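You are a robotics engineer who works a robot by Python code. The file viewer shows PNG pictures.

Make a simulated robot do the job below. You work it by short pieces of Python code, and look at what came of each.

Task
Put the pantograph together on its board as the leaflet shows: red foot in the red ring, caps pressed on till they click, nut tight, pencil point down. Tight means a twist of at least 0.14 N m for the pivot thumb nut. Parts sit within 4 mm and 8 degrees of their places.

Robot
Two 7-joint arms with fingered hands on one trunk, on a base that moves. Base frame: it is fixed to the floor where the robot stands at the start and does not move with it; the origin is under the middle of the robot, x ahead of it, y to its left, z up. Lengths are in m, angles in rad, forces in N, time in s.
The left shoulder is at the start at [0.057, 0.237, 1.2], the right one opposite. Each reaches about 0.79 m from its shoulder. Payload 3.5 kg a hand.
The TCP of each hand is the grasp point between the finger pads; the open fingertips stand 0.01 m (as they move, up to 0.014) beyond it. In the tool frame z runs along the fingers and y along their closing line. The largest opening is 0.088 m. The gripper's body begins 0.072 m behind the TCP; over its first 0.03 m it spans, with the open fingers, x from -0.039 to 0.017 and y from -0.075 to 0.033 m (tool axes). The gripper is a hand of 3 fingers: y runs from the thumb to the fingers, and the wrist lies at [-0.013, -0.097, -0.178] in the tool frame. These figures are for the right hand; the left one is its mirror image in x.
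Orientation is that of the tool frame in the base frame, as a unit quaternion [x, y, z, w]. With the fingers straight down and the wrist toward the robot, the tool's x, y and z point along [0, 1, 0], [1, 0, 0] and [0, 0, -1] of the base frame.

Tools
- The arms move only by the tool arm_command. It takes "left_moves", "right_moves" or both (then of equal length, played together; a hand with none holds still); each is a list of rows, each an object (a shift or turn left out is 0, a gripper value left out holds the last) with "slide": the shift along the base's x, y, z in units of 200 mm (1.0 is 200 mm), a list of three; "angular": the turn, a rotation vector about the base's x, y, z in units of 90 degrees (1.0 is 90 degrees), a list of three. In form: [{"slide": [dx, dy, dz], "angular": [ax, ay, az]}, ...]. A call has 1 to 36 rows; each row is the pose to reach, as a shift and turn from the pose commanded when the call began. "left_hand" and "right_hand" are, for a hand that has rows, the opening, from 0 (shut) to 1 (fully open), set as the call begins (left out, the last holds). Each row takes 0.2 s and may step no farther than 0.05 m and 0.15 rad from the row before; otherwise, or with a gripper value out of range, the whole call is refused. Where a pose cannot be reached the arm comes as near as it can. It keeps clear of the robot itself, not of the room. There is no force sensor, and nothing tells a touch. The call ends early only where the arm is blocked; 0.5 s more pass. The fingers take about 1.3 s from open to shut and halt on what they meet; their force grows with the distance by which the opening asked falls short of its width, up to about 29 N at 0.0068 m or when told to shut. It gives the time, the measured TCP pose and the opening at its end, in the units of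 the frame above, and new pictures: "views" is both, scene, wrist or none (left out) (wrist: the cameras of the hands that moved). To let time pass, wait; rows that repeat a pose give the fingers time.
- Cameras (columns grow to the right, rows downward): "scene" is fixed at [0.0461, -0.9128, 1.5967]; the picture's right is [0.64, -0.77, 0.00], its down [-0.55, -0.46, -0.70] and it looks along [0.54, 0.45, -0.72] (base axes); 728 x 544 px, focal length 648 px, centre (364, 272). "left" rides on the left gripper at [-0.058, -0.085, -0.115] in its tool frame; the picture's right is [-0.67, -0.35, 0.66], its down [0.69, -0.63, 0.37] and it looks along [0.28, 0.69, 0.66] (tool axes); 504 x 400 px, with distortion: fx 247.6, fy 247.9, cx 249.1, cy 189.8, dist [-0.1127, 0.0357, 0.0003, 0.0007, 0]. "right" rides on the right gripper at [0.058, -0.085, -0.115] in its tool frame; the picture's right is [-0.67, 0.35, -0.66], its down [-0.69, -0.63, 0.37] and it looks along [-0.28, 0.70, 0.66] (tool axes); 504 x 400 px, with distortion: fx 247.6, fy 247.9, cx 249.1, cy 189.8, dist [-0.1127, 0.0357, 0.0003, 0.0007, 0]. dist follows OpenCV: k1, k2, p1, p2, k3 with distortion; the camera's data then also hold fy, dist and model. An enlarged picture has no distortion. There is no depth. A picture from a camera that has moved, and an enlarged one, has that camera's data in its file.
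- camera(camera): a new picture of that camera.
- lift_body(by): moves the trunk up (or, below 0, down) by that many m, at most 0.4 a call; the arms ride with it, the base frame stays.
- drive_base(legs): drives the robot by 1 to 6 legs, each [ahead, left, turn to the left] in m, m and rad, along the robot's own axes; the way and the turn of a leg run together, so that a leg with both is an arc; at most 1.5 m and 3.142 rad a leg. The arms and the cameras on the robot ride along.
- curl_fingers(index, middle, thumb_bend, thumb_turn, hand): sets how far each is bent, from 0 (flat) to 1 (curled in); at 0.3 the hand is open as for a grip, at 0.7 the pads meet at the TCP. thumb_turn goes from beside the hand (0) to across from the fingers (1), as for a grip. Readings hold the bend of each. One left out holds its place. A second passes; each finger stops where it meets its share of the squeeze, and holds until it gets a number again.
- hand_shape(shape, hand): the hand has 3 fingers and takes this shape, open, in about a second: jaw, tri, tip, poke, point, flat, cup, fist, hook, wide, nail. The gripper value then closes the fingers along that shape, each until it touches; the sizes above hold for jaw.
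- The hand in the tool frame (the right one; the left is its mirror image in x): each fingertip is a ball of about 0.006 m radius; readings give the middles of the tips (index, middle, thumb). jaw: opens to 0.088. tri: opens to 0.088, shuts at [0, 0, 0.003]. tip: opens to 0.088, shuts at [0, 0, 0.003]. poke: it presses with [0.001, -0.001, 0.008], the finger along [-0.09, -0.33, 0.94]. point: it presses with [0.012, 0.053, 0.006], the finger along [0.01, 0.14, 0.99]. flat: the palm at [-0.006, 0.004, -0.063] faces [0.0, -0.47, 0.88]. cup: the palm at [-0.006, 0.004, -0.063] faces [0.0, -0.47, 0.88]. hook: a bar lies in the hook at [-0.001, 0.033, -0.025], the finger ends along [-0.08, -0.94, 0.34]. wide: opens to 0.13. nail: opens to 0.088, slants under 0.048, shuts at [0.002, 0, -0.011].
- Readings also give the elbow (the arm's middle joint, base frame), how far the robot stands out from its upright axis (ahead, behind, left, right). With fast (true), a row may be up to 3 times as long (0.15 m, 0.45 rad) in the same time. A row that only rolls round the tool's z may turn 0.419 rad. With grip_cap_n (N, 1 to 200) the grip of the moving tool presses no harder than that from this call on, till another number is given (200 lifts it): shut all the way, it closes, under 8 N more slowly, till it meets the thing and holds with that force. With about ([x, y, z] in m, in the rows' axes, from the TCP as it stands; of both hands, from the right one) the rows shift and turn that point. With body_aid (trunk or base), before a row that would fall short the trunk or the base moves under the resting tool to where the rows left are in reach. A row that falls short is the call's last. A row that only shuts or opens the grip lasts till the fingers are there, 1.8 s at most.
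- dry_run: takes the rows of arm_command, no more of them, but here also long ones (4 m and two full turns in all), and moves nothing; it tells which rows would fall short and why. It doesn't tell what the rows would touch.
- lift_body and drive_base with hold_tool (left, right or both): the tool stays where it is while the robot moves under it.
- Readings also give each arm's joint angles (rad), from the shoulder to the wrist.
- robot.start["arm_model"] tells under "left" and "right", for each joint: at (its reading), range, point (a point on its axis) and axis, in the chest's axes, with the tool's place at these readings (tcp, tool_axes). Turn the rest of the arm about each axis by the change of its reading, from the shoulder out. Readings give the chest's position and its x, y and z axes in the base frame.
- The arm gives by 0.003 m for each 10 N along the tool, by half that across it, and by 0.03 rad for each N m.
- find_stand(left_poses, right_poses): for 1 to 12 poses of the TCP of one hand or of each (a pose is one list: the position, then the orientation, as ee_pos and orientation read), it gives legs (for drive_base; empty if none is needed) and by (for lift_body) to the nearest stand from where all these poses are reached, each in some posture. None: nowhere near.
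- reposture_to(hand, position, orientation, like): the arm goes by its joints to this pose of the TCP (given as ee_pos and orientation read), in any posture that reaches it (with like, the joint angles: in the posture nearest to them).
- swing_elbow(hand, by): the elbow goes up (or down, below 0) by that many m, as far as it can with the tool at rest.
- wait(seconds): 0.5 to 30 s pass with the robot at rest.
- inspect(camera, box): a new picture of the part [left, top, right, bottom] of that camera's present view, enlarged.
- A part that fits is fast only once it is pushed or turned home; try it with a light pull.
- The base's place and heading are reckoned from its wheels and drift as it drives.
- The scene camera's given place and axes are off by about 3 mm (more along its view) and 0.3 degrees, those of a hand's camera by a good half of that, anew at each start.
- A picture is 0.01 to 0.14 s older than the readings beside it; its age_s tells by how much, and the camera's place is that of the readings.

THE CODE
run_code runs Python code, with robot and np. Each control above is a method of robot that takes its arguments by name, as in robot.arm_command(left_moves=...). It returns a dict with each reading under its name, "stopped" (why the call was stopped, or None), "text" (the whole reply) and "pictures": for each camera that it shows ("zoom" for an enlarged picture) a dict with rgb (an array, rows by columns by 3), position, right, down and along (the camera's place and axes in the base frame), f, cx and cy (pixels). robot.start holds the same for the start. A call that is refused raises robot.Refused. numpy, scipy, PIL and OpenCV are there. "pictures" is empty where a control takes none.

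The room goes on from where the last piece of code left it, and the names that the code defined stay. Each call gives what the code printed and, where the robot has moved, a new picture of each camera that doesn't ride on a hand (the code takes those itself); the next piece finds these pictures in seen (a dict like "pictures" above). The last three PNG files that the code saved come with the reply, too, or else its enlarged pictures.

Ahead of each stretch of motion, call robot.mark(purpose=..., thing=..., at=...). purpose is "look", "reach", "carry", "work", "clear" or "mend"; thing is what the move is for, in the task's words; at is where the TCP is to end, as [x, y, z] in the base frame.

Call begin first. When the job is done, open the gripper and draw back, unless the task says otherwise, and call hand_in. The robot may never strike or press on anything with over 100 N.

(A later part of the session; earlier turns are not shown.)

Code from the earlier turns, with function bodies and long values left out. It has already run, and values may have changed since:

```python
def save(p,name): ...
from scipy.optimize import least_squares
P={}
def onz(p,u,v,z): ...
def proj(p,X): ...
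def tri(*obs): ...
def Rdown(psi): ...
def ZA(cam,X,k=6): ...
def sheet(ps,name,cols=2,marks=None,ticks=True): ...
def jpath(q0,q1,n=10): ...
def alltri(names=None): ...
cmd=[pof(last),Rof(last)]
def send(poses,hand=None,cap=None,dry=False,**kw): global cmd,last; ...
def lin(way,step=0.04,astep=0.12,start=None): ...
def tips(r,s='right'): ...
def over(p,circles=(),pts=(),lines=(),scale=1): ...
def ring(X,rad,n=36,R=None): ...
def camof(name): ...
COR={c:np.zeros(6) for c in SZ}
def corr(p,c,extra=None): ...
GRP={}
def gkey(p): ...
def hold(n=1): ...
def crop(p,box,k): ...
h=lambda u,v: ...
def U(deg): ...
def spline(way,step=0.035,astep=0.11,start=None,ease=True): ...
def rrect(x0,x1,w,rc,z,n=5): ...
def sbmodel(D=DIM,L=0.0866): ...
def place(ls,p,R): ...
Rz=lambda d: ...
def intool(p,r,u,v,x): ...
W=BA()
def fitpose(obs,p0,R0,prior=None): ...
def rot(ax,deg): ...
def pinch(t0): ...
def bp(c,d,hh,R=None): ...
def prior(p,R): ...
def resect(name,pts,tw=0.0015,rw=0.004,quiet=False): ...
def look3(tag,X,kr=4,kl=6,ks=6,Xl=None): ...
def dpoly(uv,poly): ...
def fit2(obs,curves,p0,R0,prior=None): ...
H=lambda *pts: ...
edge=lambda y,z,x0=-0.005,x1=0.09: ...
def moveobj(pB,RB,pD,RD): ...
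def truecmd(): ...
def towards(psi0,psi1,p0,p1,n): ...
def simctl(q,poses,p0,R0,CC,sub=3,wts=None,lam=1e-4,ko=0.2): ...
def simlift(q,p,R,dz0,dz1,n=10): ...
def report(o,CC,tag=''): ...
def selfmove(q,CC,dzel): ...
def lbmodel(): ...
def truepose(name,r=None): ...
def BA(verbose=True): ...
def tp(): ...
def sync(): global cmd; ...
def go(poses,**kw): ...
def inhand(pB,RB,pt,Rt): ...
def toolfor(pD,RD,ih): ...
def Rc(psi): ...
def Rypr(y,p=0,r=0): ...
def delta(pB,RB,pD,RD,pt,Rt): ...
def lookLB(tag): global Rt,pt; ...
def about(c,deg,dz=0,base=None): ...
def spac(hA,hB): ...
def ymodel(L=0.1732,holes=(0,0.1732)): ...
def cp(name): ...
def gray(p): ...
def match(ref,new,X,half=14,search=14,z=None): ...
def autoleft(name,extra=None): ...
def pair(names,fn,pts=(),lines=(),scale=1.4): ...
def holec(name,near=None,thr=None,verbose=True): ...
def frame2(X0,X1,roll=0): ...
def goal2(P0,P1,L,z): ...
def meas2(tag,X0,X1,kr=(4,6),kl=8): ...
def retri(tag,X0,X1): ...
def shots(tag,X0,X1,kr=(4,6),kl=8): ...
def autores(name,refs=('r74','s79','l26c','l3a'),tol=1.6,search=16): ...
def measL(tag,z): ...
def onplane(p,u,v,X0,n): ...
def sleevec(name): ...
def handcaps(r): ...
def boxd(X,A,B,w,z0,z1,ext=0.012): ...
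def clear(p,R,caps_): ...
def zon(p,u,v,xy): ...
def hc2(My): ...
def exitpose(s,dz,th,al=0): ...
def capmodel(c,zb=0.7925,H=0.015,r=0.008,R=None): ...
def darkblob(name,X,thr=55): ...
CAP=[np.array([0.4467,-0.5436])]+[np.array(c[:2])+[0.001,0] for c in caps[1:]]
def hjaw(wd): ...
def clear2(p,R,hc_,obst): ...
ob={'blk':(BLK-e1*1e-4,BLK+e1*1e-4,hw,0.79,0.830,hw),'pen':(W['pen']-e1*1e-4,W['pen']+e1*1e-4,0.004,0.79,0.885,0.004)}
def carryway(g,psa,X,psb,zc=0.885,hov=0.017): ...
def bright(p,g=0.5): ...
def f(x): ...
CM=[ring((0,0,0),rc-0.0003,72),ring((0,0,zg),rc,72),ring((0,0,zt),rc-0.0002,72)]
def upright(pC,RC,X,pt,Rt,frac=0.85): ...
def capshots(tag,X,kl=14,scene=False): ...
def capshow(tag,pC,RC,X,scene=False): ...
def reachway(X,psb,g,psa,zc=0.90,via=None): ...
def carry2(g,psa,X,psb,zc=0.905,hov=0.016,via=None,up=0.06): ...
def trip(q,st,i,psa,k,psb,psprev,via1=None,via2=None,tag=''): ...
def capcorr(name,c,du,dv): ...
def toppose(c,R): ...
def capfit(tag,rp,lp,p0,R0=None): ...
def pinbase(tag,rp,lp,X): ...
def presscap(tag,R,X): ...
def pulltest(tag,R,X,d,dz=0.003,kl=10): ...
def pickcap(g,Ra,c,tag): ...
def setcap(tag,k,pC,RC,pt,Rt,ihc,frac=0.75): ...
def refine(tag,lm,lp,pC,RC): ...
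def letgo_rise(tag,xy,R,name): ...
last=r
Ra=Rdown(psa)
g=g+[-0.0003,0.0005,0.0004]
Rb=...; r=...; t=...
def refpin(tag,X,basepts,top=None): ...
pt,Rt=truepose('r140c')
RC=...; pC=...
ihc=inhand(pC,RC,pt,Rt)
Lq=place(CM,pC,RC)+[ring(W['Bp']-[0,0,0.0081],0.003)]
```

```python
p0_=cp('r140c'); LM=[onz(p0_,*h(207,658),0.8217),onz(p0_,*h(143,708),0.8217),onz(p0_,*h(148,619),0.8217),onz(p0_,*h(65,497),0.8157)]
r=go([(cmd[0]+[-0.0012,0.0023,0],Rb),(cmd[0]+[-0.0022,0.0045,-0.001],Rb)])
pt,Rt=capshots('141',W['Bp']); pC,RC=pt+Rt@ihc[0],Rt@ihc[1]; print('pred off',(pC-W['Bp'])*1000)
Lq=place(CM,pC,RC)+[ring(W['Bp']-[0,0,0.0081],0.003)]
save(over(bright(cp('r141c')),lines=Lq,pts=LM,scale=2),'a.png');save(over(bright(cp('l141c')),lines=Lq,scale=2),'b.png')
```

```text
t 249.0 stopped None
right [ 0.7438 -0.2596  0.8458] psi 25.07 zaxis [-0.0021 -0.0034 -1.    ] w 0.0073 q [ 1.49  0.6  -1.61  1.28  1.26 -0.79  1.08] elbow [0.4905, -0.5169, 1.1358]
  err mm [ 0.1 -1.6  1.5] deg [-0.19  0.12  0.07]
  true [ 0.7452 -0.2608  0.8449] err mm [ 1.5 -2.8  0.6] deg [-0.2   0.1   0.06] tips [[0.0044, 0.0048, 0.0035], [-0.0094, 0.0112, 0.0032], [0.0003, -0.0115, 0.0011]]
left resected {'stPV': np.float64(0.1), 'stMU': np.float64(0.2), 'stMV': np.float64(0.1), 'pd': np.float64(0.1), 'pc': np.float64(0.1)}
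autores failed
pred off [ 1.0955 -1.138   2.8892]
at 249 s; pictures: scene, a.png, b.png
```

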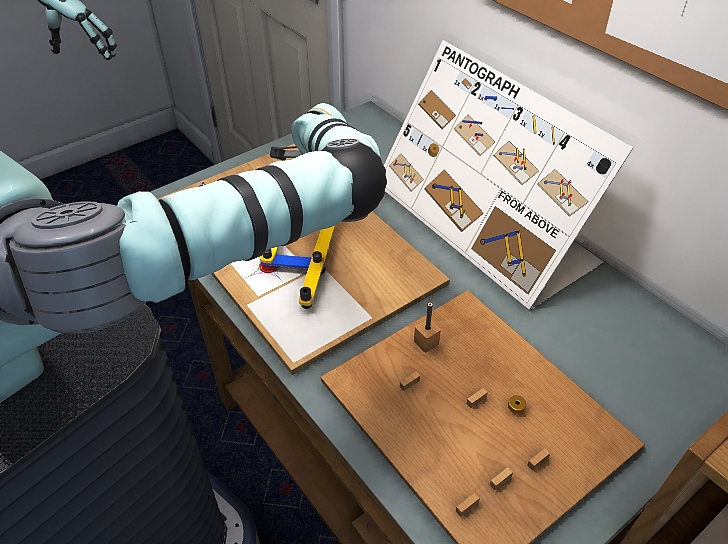

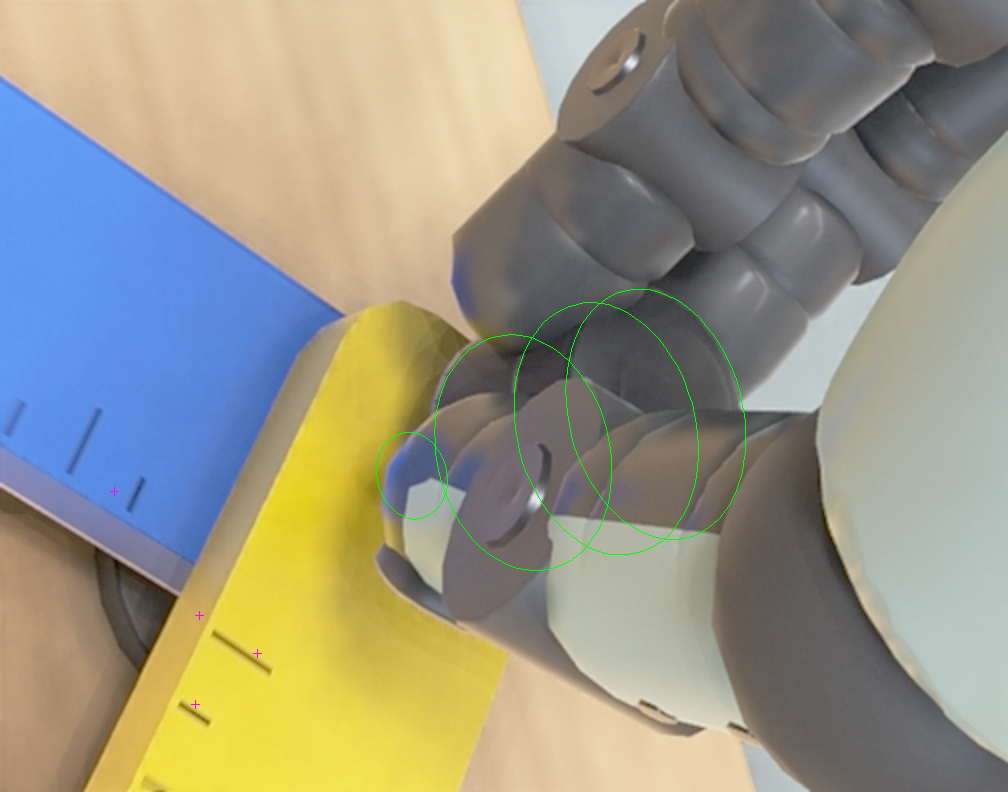

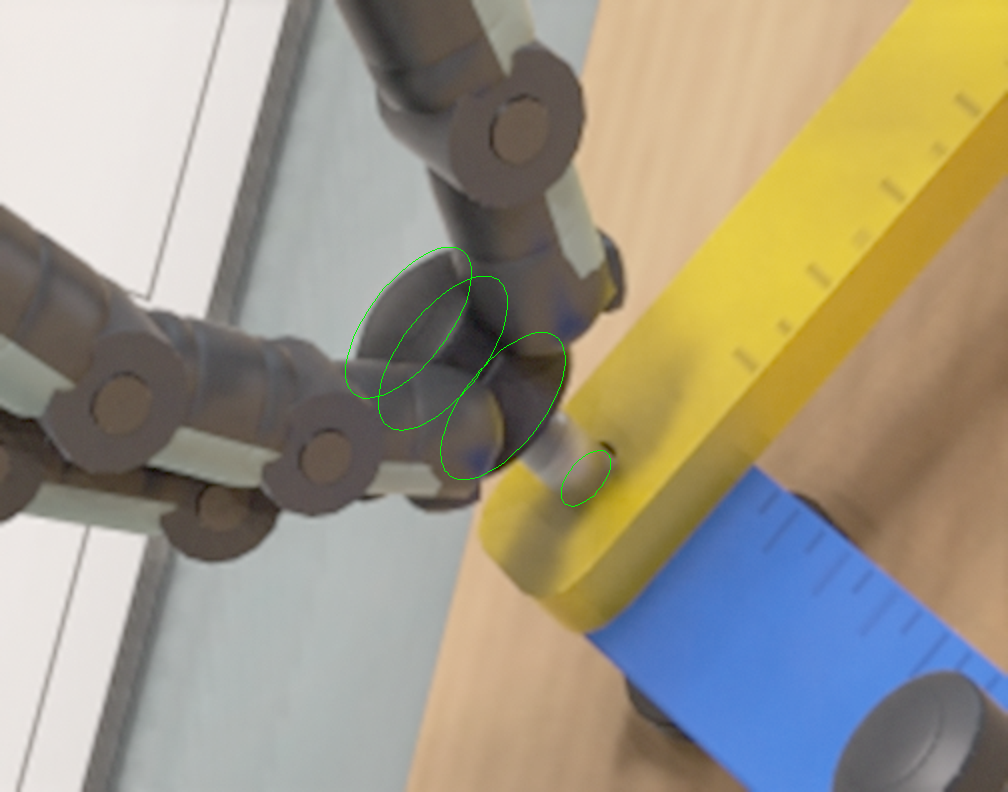

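```python
dx=refine('141',list(zip(LM,[(271,672),(209,723),(213,632),(129,511)])),[[(573,370),(560,408),(530,445),(505,463)],[],[(445,252),(410,267),(378,300),(360,345),(470,295),(458,335)]],pC,RC)
e=pC+dx-W['Bp']; print('off',e*1000)
if np.linalg.norm(e[:2])<0.0016:
    c0=cmd[0].copy(); sh=-np.r_[e[:2],0]*0.8; D=e[2]+0.0056
    go([(c0+sh+[0,0,-z*D],cmd[1]) for z in (0.15,0.45,0.75,1)])
    pt,Rt=capshots('142',W['Bp']); pC,RC=pt+Rt@ihc[0],Rt@ihc[1]; print('pred',pC); capshow('142',pC,RC,W['Bp'])
```

```text
shift mm [-0.6682  1.5214  0.4694] [ 0.6 -0.8  0.7 -0.6  0.7  0.2  0.3 -1.   2.9  2.2 -0.  -2.2  0.5  1.5  1.2 -2.6 -0.8  1.5 -0.7  1.5  0.5]
off [0.4273 0.3834 3.3585]
t 250.1 stopped None
right [ 0.7428 -0.2598  0.8369] psi 25.07 zaxis [-0.0021 -0.0034 -1.    ] w 0.0071 q [ 1.48  0.59 -1.61  1.27  1.23 -0.78  1.09] elbow [0.4872, -0.5151, 1.1299]
  err mm [-0.6 -1.5  1.6] deg [-0.19  0.12  0.07]
  true [ 0.7434 -0.2593  0.8369] err mm [ 0.  -1.   1.5] deg [-0.11  0.1   0.13] tips [[0.0044, 0.0048, 0.0035], [-0.0094, 0.0112, 0.0032], [0.0003, -0.0115, 0.0011]]
left resected {'stPV': np.float64(0.3), 'stMU': np.float64(0.1), 'stMV': np.float64(0.2), 'pd': np.float64(0.3), 'pc': np.float64(0.3)}
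autores failed
pred [ 0.7461 -0.2639  0.8247]
at 250 s; pictures: scene, a.png, b.png
```

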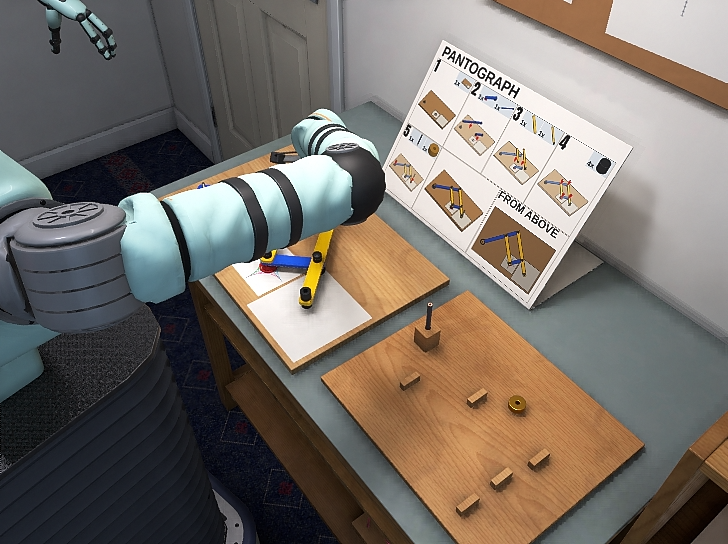

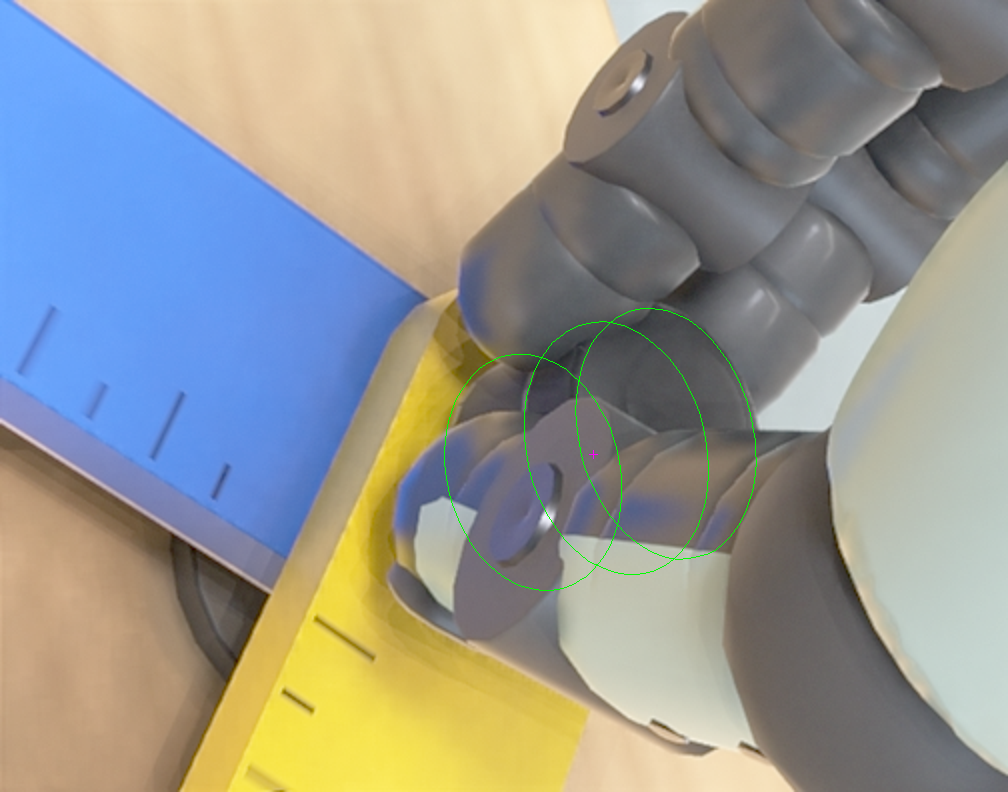

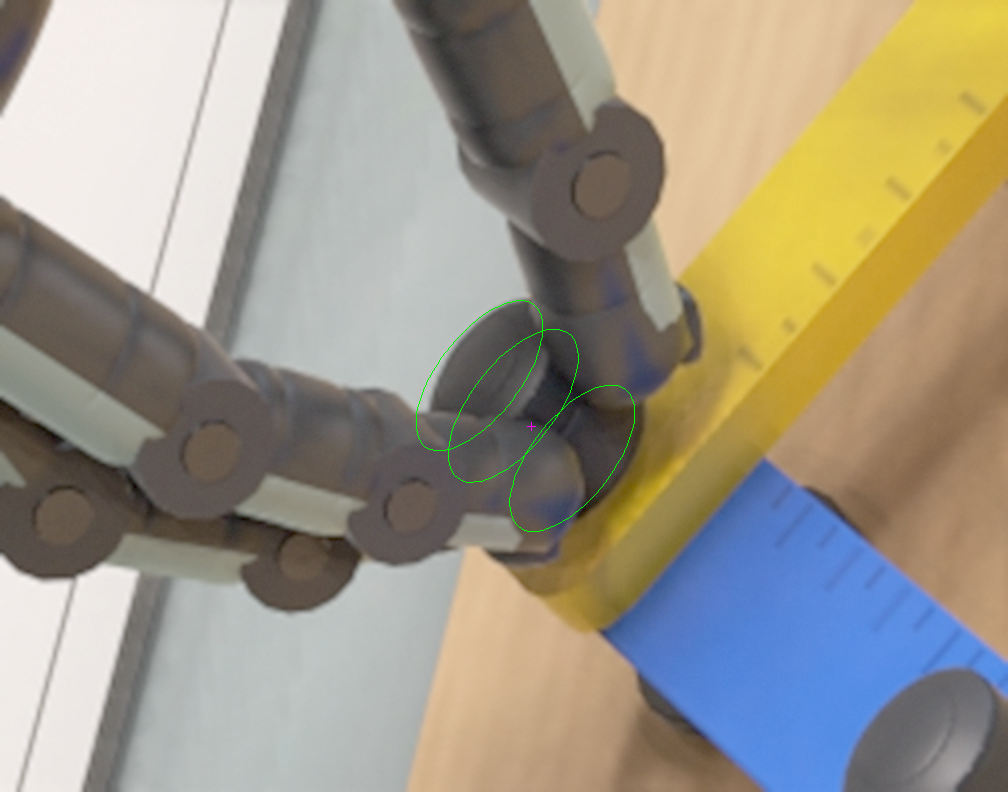

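```python
pt,Rt=letgo_rise('143',[0.7461,-0.2642],Rb,'fourth cap')
```

```text
t 251.4 stopped None
right [ 0.7426 -0.2597  0.837 ] psi 25.07 zaxis [-0.0021 -0.0034 -1.    ] w 0.0243 q [ 1.48  0.59 -1.61  1.27  1.24 -0.78  1.09] elbow [0.4872, -0.5151, 1.1299]
  err mm [-0.8 -1.4  1.7] deg [-0.19  0.12  0.07]
  true [ 0.7432 -0.2591  0.8369] err mm [-0.2 -0.8  1.6] deg [-0.11  0.11  0.13] tips [[0.0056, 0.0178, 0.0025], [-0.0088, 0.0181, 0.0032], [-0.0001, -0.0186, 0.0011]]
t 252.2 stopped None
right [ 0.7456 -0.2637  0.8491] psi 25.07 zaxis [-0.0021 -0.0034 -1.    ] w 0.0246 q [ 1.49  0.61 -1.6   1.29  1.27 -0.79  1.07] elbow [0.4916, -0.5234, 1.1352]
  err mm [ 0.3 -1.2 -0.4] deg [-0.19  0.12  0.07]
  true [ 0.7455 -0.2637  0.8498] err mm [ 0.2 -1.2  0.3] deg [-0.14  0.27  0.02] tips [[0.0056, 0.0178, 0.0025], [-0.0088, 0.0181, 0.0032], [-0.0001, -0.0186, 0.0011]]
left resected {'stPV': np.float64(0.2), 'stMU': np.float64(0.1), 'stMV': np.float64(0.1), 'pd': np.float64(0.2), 'pc': np.float64(0.3)}
autores failed
cap in tool [-0.0007  0.0005  0.0265]
at 252 s; pictures: scene, a.png, b.png
```

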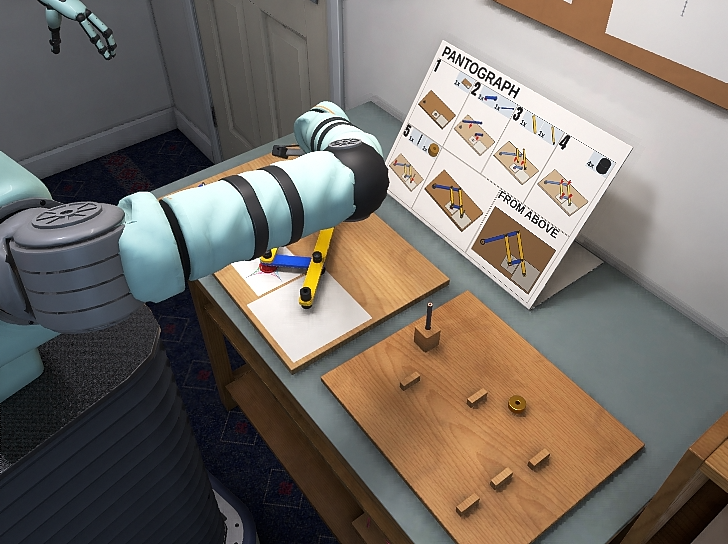

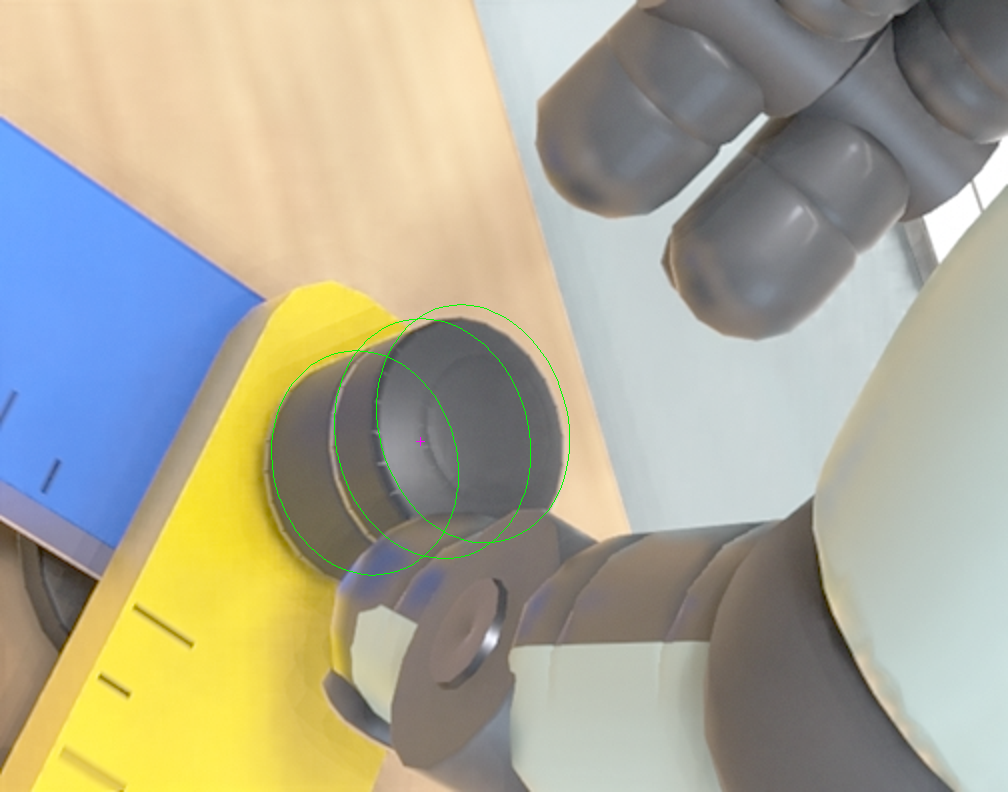

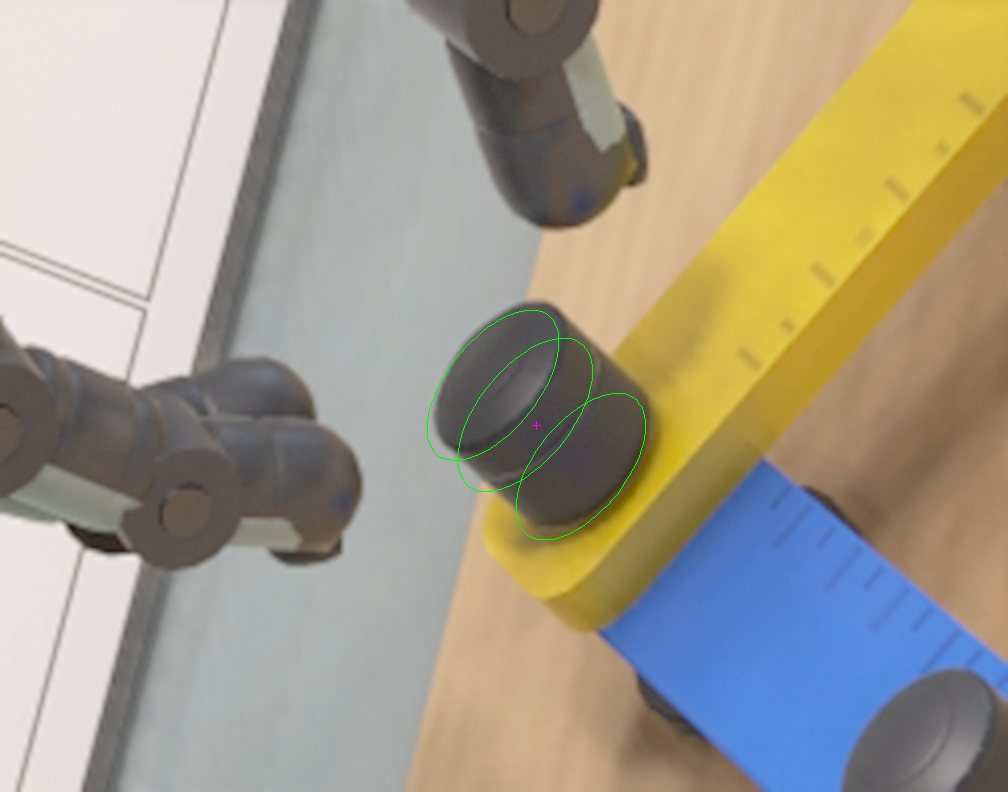

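```python
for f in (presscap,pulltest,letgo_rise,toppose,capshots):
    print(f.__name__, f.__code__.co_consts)
XB=np.array([0.7457,-0.2648,0.829])
pt,Rt=capshots('b0',XB)
print(pt, np.round(Rt,3))
capshow('b0',np.array([0.7457,-0.2648,0.8233]),np.eye(3),XB)
```

```text
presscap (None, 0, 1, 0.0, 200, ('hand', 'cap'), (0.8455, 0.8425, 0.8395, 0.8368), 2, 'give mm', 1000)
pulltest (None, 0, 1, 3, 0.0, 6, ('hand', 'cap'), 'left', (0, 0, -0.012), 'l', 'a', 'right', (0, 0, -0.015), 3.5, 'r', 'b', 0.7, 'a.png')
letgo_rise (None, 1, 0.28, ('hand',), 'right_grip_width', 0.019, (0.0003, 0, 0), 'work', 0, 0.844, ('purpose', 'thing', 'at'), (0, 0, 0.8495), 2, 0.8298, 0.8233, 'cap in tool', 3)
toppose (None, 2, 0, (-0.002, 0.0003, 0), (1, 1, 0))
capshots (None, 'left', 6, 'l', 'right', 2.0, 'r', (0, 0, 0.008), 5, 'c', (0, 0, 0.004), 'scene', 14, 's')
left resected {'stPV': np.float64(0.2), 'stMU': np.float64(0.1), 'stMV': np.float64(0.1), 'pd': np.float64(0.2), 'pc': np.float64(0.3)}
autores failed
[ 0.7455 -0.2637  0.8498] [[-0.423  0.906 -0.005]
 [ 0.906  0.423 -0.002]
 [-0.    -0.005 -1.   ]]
at 252 s; pictures: a.png, b.png
```

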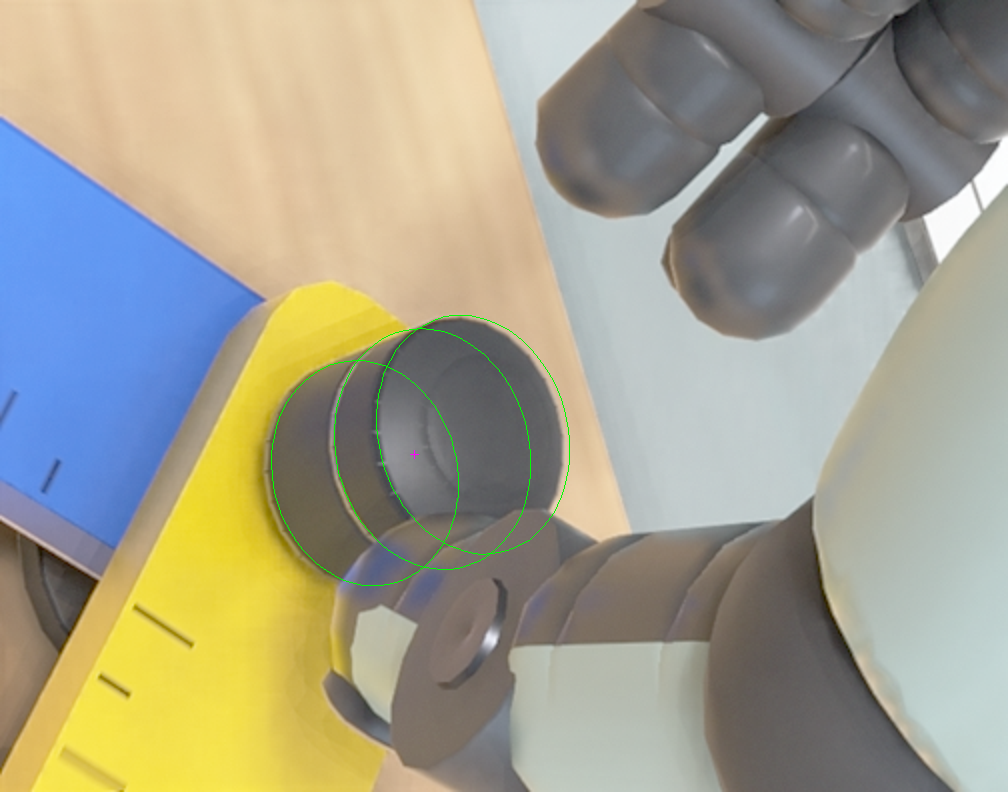

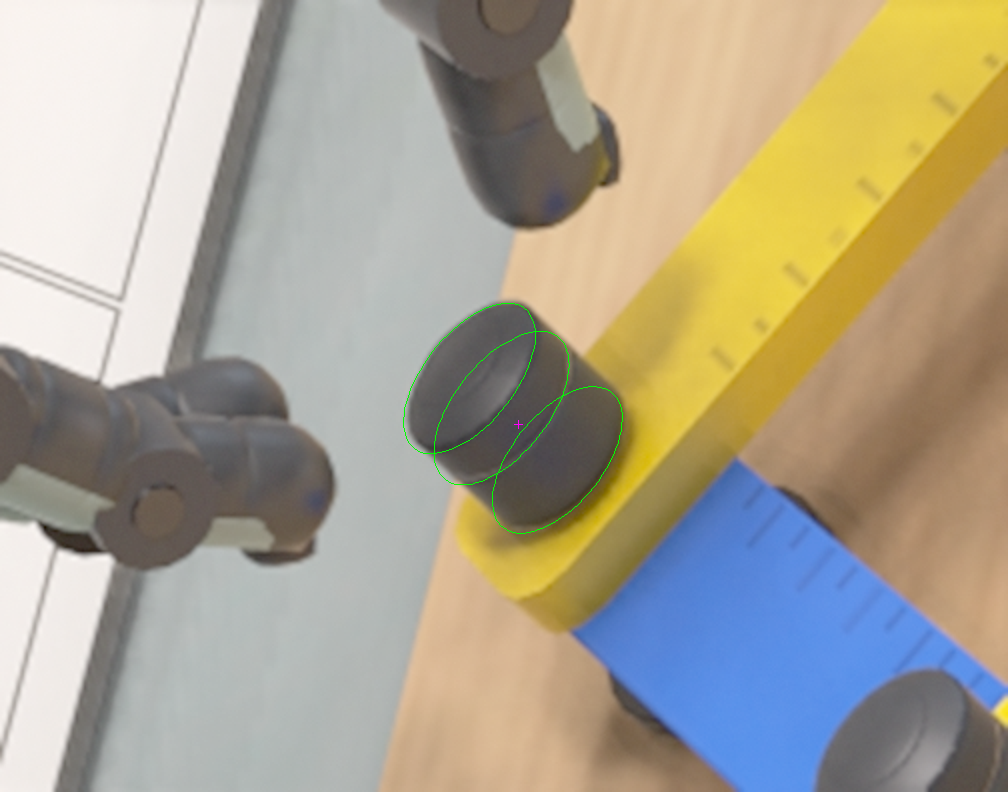

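```python
robot.mark(purpose='work',thing='fourth cap',at=[0.7453,-0.2625,0.8368])
r=go(hold(1),hand=0.0,cap=12)
print(last['right_fingertips'],last['right_bend'],last['right_grip_width'])
```

```text
t 253.7 stopped None
right [ 0.7458 -0.2636  0.8492] psi 25.07 zaxis [-0.0021 -0.0034 -1.    ] w 0.0 q [ 1.49  0.61 -1.6   1.29  1.27 -0.79  1.07] elbow [0.4916, -0.5234, 1.1352]
  err mm [ 0.5 -1.1 -0.3] deg [-0.19  0.12  0.07]
  true [ 0.7456 -0.2636  0.8499] err mm [ 0.3 -1.1  0.4] deg [-0.14  0.25  0.04] tips [[0.0045, 0.0029, 0.0034], [-0.0101, 0.0019, 0.0027], [-0.0008, -0.0048, 0.002]]
[[0.0045, 0.0029, 0.0034], [-0.0101, 0.0019, 0.0027], [-0.0008, -0.0048, 0.002]] [0.7, 0.71, 0.7, 1.0] 0.0
at 254 s; pictures: scene
```

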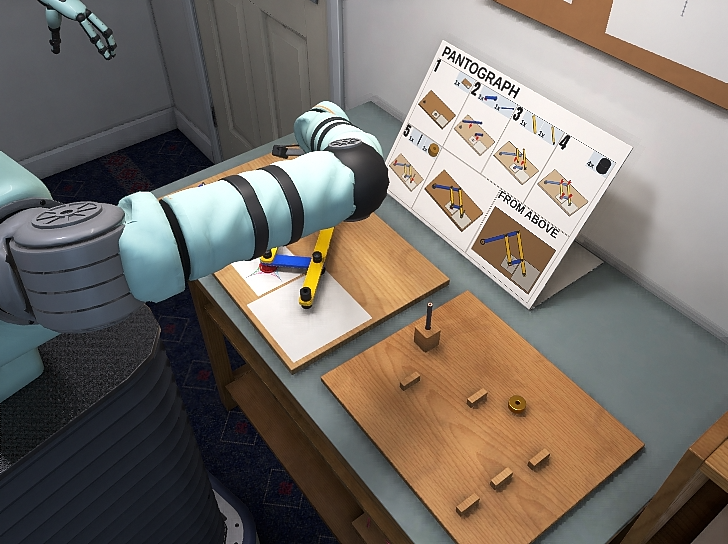

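```python
xy=cmd[0][:2].copy()
r=go([(np.r_[xy,z],Rb) for z in (0.8455,0.8425,0.8395,0.8368)])
print('give',(last['right_ee_pos'][2]-cmd[0][2])*1000)
pt,Rt=capshots('b1',XB)
capshow('b1',np.array([0.7457,-0.2648,0.8220]),np.eye(3),XB)
```

```text
t 255.0 stopped None
right [ 0.7436 -0.2629  0.8455] psi 25.07 zaxis [ 0.0006 -0.0028 -1.    ] w 0.0 q [ 1.48  0.6  -1.6   1.26  1.26 -0.78  1.06] elbow [0.4896, -0.5167, 1.1318]
  err mm [-1.7 -0.4  8.7] deg [-0.16 -0.04  0.07]
  true [ 0.7446 -0.2632  0.8455] err mm [-0.7 -0.7  8.7] deg [-0.16  0.09  0.1 ] tips [[0.0061, 0.001, 0.0032], [-0.0087, 0.0014, 0.0017], [-0.0007, -0.0008, 0.0017]]
give 8.700000000000042
left resected {'stPV': np.float64(0.3), 'stMU': np.float64(0.3), 'stMV': np.float64(0.2), 'pd': np.float64(0.2), 'pc': np.float64(0.1)}
autores failed
at 255 s; pictures: scene, a.png, b.png
```

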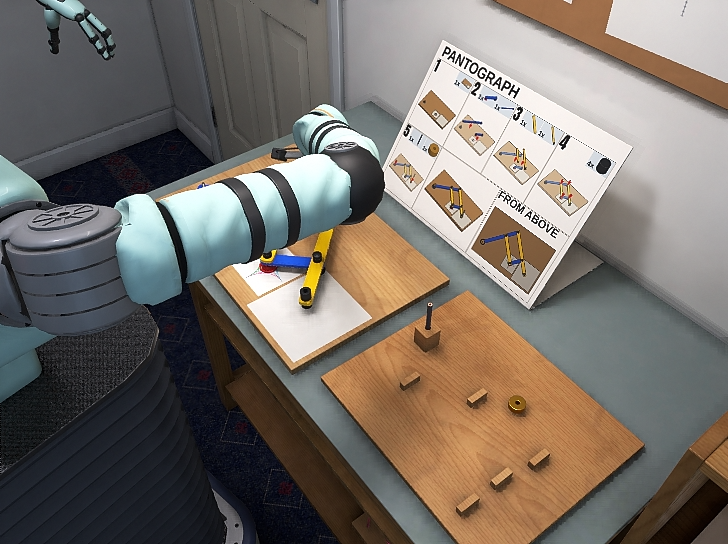

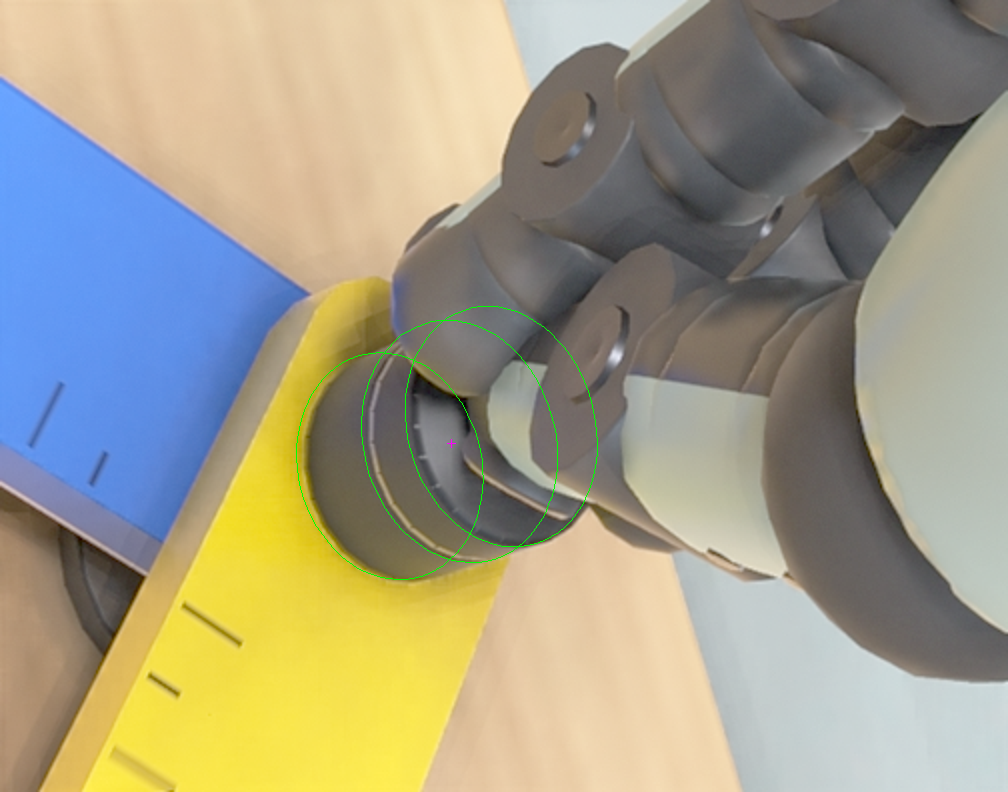

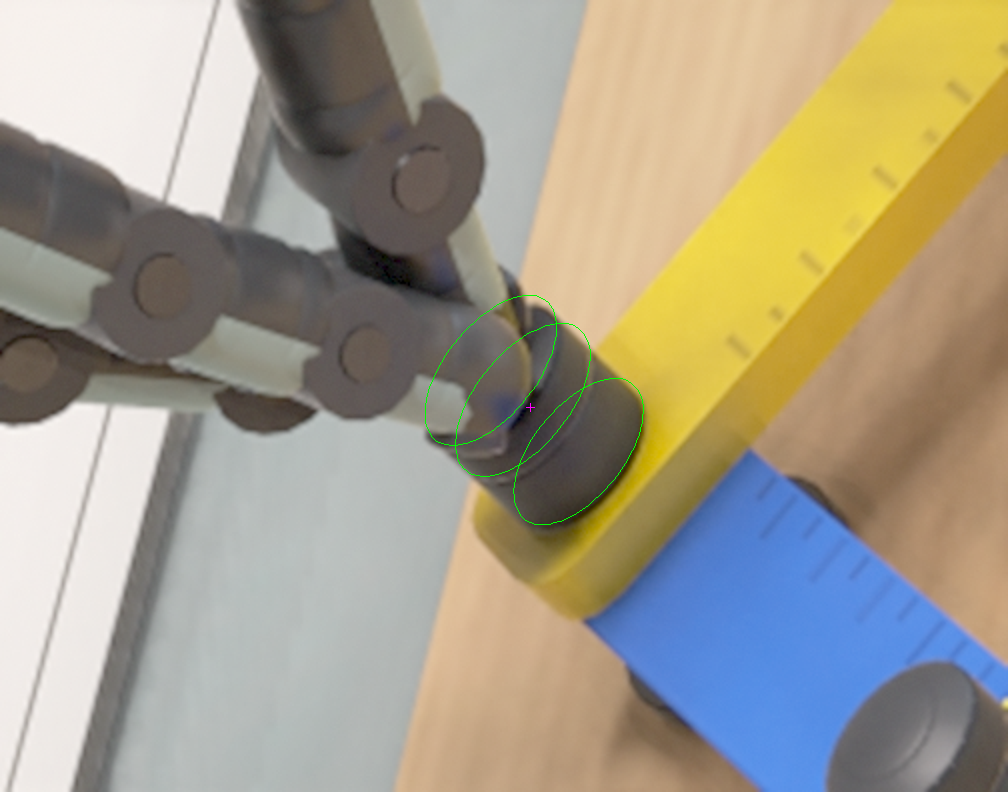

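```python
robot.mark(purpose='work',thing='fourth cap',at=[float(xy[0]),float(xy[1]),0.8495])
r=go([(np.r_[xy,z],Rb) for z in (0.843,0.8495)])
r=go(hold(1),hand=0.32,cap=200)
pt,Rt=capshots('b2',XB)
capshow('b2',np.array([0.7457,-0.2648,0.8220]),np.eye(3),XB)
```

```text
t 255.9 stopped None
right [ 0.7452 -0.2625  0.8488] psi 25.16 zaxis [-0.0049 -0.004  -1.    ] w 0.0 q [ 1.49  0.61 -1.59  1.29  1.27 -0.8   1.07] elbow [0.4893, -0.5204, 1.1389]
  err mm [-0.1  0.  -0.7] deg [-0.23  0.28  0.16]
  true [ 0.7451 -0.2614  0.8489] err mm [-0.2  1.1 -0.6] deg [-0.15  0.2   0.11] tips [[0.0052, 0.0018, 0.0025], [-0.0089, 0.003, 0.0033], [-0.0007, -0.0008, 0.0017]]
t 257.5 stopped None
right [ 0.7455 -0.262   0.85  ] psi 25.16 zaxis [-0.0049 -0.004  -1.    ] w 0.0273 q [ 1.49  0.61 -1.59  1.29  1.27 -0.8   1.07] elbow [0.4857, -0.521, 1.1391]
  err mm [0.2 0.5 0.5] deg [-0.23  0.28  0.16]
  true [ 0.7452 -0.2616  0.8486] err mm [-0.1  0.9 -0.9] deg [-0.15  0.23  0.1 ] tips [[0.0059, 0.0207, 0.0034], [-0.0096, 0.02, 0.0032], [-0.0003, -0.0199, 0.0024]]
left resected {'stPV': np.float64(0.3), 'stMU': np.float64(0.1), 'stMV': np.float64(0.2), 'pd': np.float64(0.3), 'pc': np.float64(0.3)}
autores failed
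at 258 s; pictures: scene, a.png, b.png
```

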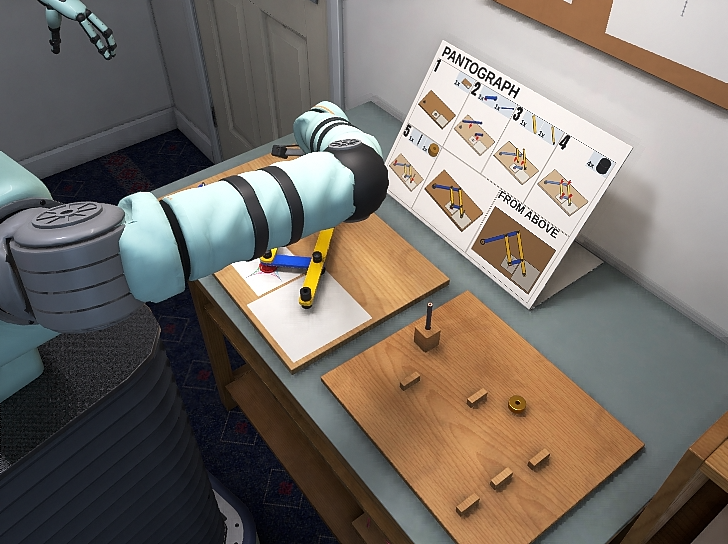

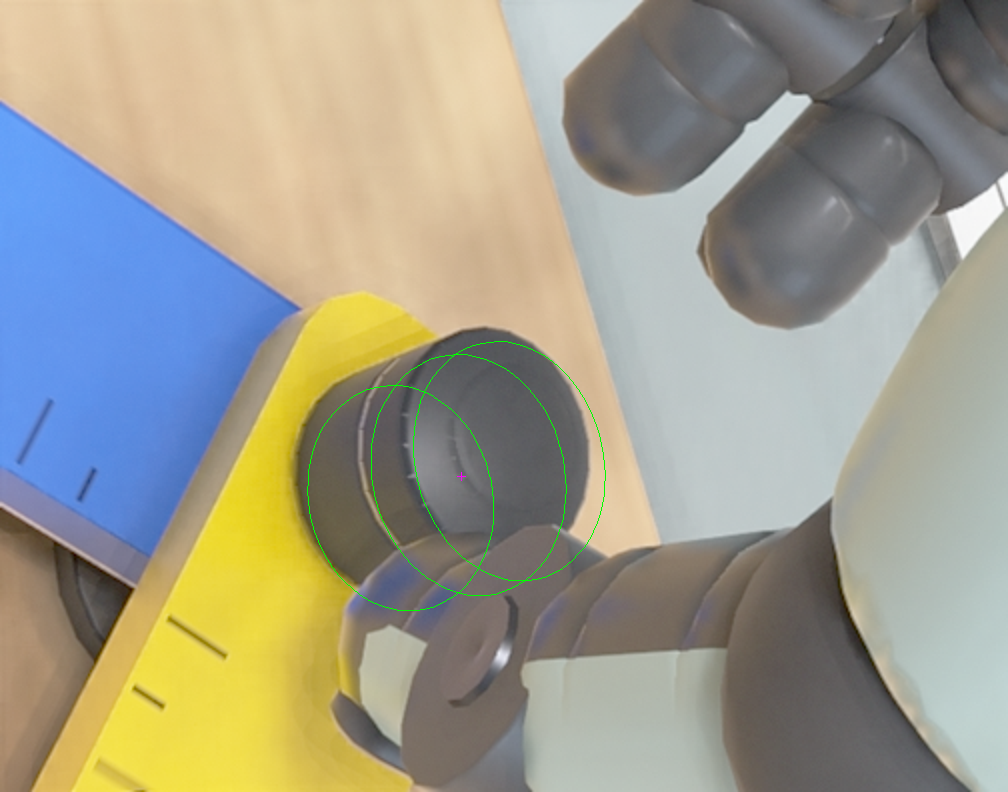

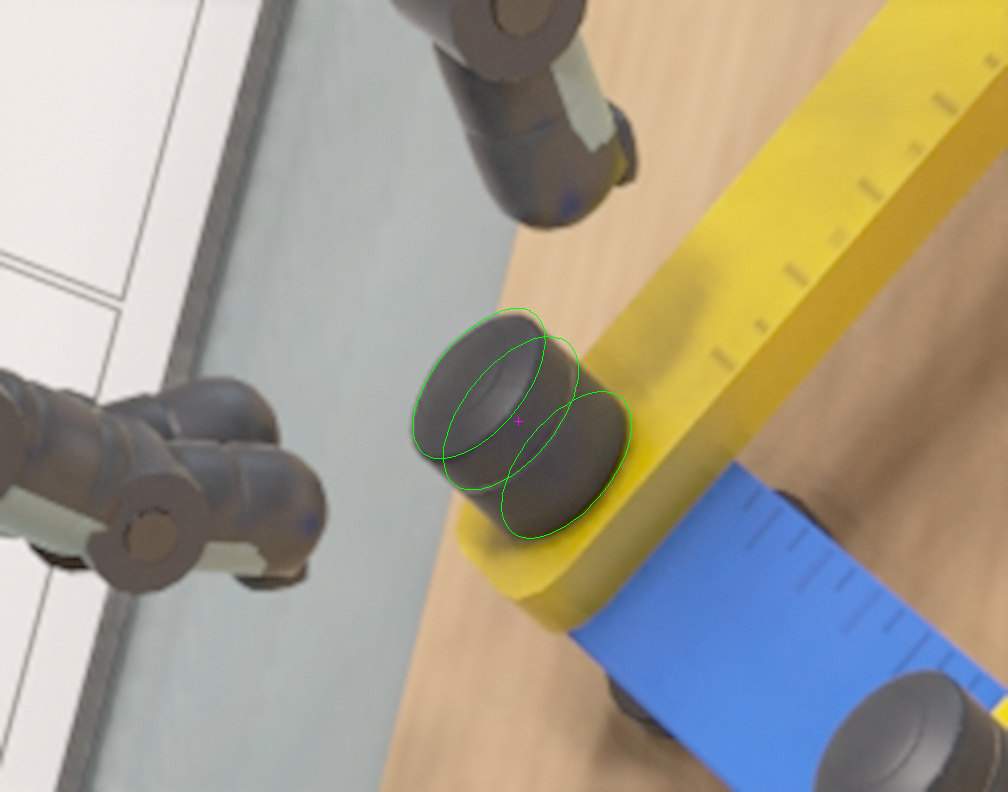

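```python
robot.mark(purpose='work',thing='fourth cap',at=[0.7452,-0.263,0.836])
xy=np.array([0.7452,-0.2630])
r=go([(np.r_[xy,z],Rb) for z in (0.841,0.833)])
r=go(hold(1),hand=0.0,cap=6)
c0=cmd[0].copy()
P['lpa']=ZA('left',XB+[0,0,-0.012],10); P['rpa']=ZA('right',XB+[0,0,-0.015],3.5)
r=go([(c0+[0,0,0.003],Rb)])
P['lpb']=ZA('left',XB+[0,0,-0.012],10); P['rpb']=ZA('right',XB+[0,0,-0.015],3.5)
sheet([bright(P[k],0.7) for k in ('lpa','lpb','rpa','rpb')],'a.png')
```

```text
t 258.2 stopped None
right [ 0.7433 -0.2641  0.8345] psi 25.16 zaxis [-0.0049 -0.004  -1.    ] w 0.0277 q [ 1.46  0.59 -1.6   1.26  1.24 -0.77  1.07] elbow [0.4887, -0.5211, 1.1266]
  err mm [-1.9 -1.1  1.5] deg [-0.23  0.28  0.16]
  true [ 0.7449 -0.2642  0.8347] err mm [-0.3 -1.2  1.7] deg [-0.1   0.28  0.16] tips [[0.0059, 0.0207, 0.0034], [-0.0096, 0.02, 0.0032], [-0.0002, -0.0208, 0.0024]]
t 259.5 stopped None
right [ 0.7439 -0.264   0.8348] psi 25.16 zaxis [-0.0049 -0.004  -1.    ] w 0.0086 q [ 1.46  0.59 -1.6   1.26  1.24 -0.78  1.07] elbow [0.4887, -0.5211, 1.1266]
  err mm [-1.3 -1.   1.8] deg [-0.23  0.28  0.16]
  true [ 0.7445 -0.2641  0.8354] err mm [-0.7 -1.1  2.4] deg [-0.13  0.21  0.18] tips [[0.0062, 0.01, 0.0028], [-0.0101, 0.0106, 0.0032], [-0.0006, -0.0112, 0.0033]]
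t 260.0 stopped None
right [ 0.7444 -0.2629  0.8357] psi 25.16 zaxis [-0.0049 -0.004  -1.    ] w 0.0089 q [ 1.47  0.59 -1.59  1.26  1.24 -0.78  1.07] elbow [0.4849, -0.5184, 1.1274]
  err mm [-0.8  0.1 -0.3] deg [-0.23  0.28  0.16]
  true [ 0.7453 -0.2639  0.8358] err mm [ 0.1 -0.9 -0.2] deg [-0.21  0.14  0.18] tips [[0.0052, 0.0118, 0.0022], [-0.0101, 0.0106, 0.0032], [-0.0006, -0.0112, 0.0033]]
a.png tile 504 396
at 260 s; pictures: scene, a.png
```

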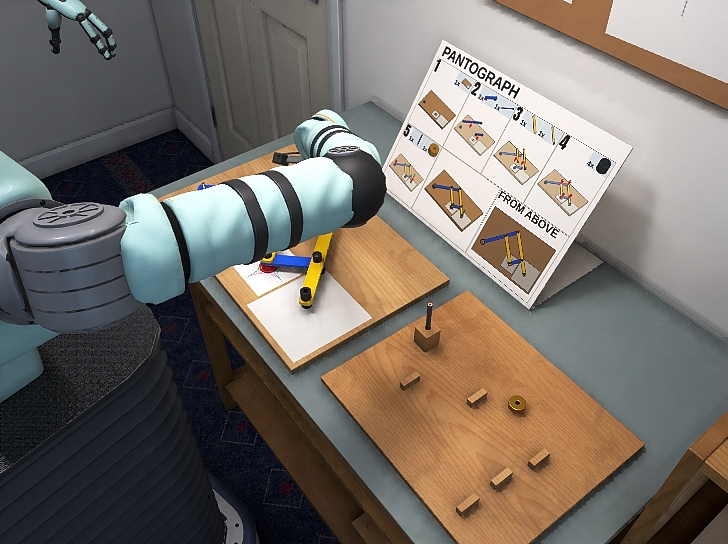

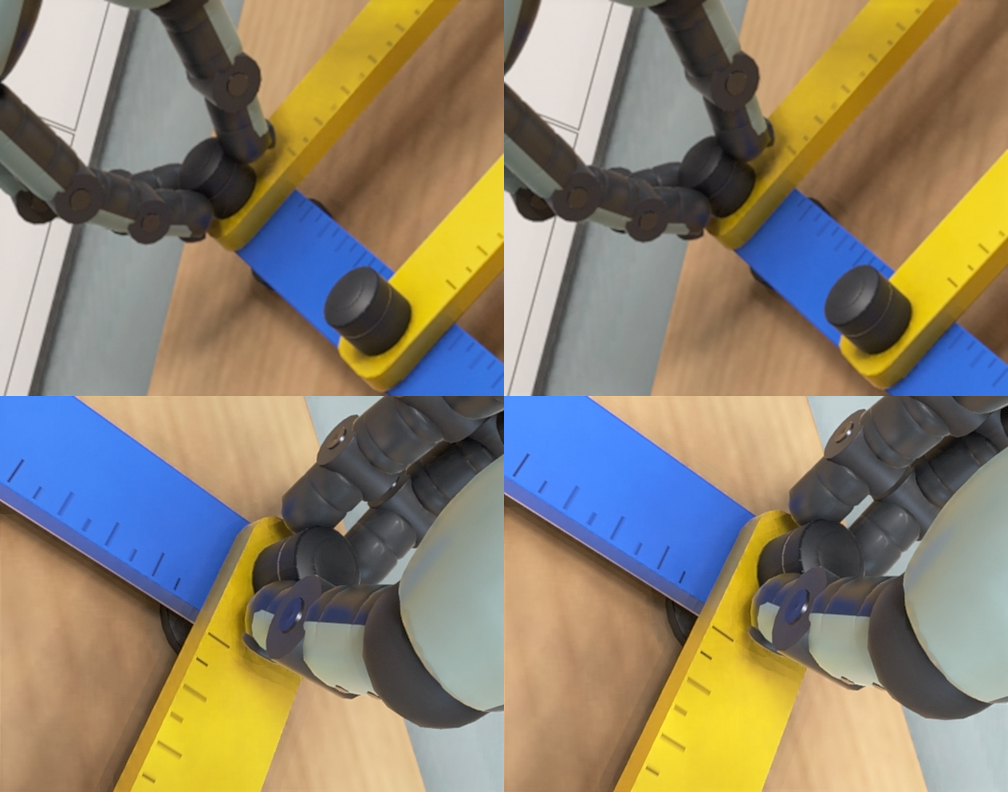

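```python
r=go([(c0+[0,0,0.0055],Rb)])
P['lpc']=ZA('left',XB+[0,0,-0.012],10); P['rpc']=ZA('right',XB+[0,0,-0.015],3.5)
sheet([bright(P[k],0.7) for k in ('lpa','lpc','rpa','rpc')],'a.png')
```

```text
t 260.6 stopped None
right [ 0.7442 -0.2631  0.8372] psi 25.16 zaxis [-0.0049 -0.004  -1.    ] w 0.0089 q [ 1.47  0.6  -1.59  1.27  1.25 -0.78  1.07] elbow [0.4882, -0.5201, 1.1283]
  err mm [-1.  -0.1 -1.3] deg [-0.23  0.28  0.16]
  true [ 0.7451 -0.2631  0.8382] err mm [-0.1 -0.1 -0.3] deg [-0.12  0.15  0.14] tips [[0.0052, 0.0118, 0.0022], [-0.0101, 0.0106, 0.0032], [-0.0006, -0.0112, 0.0033]]
a.png tile 504 396
at 261 s; pictures: scene, a.png
```

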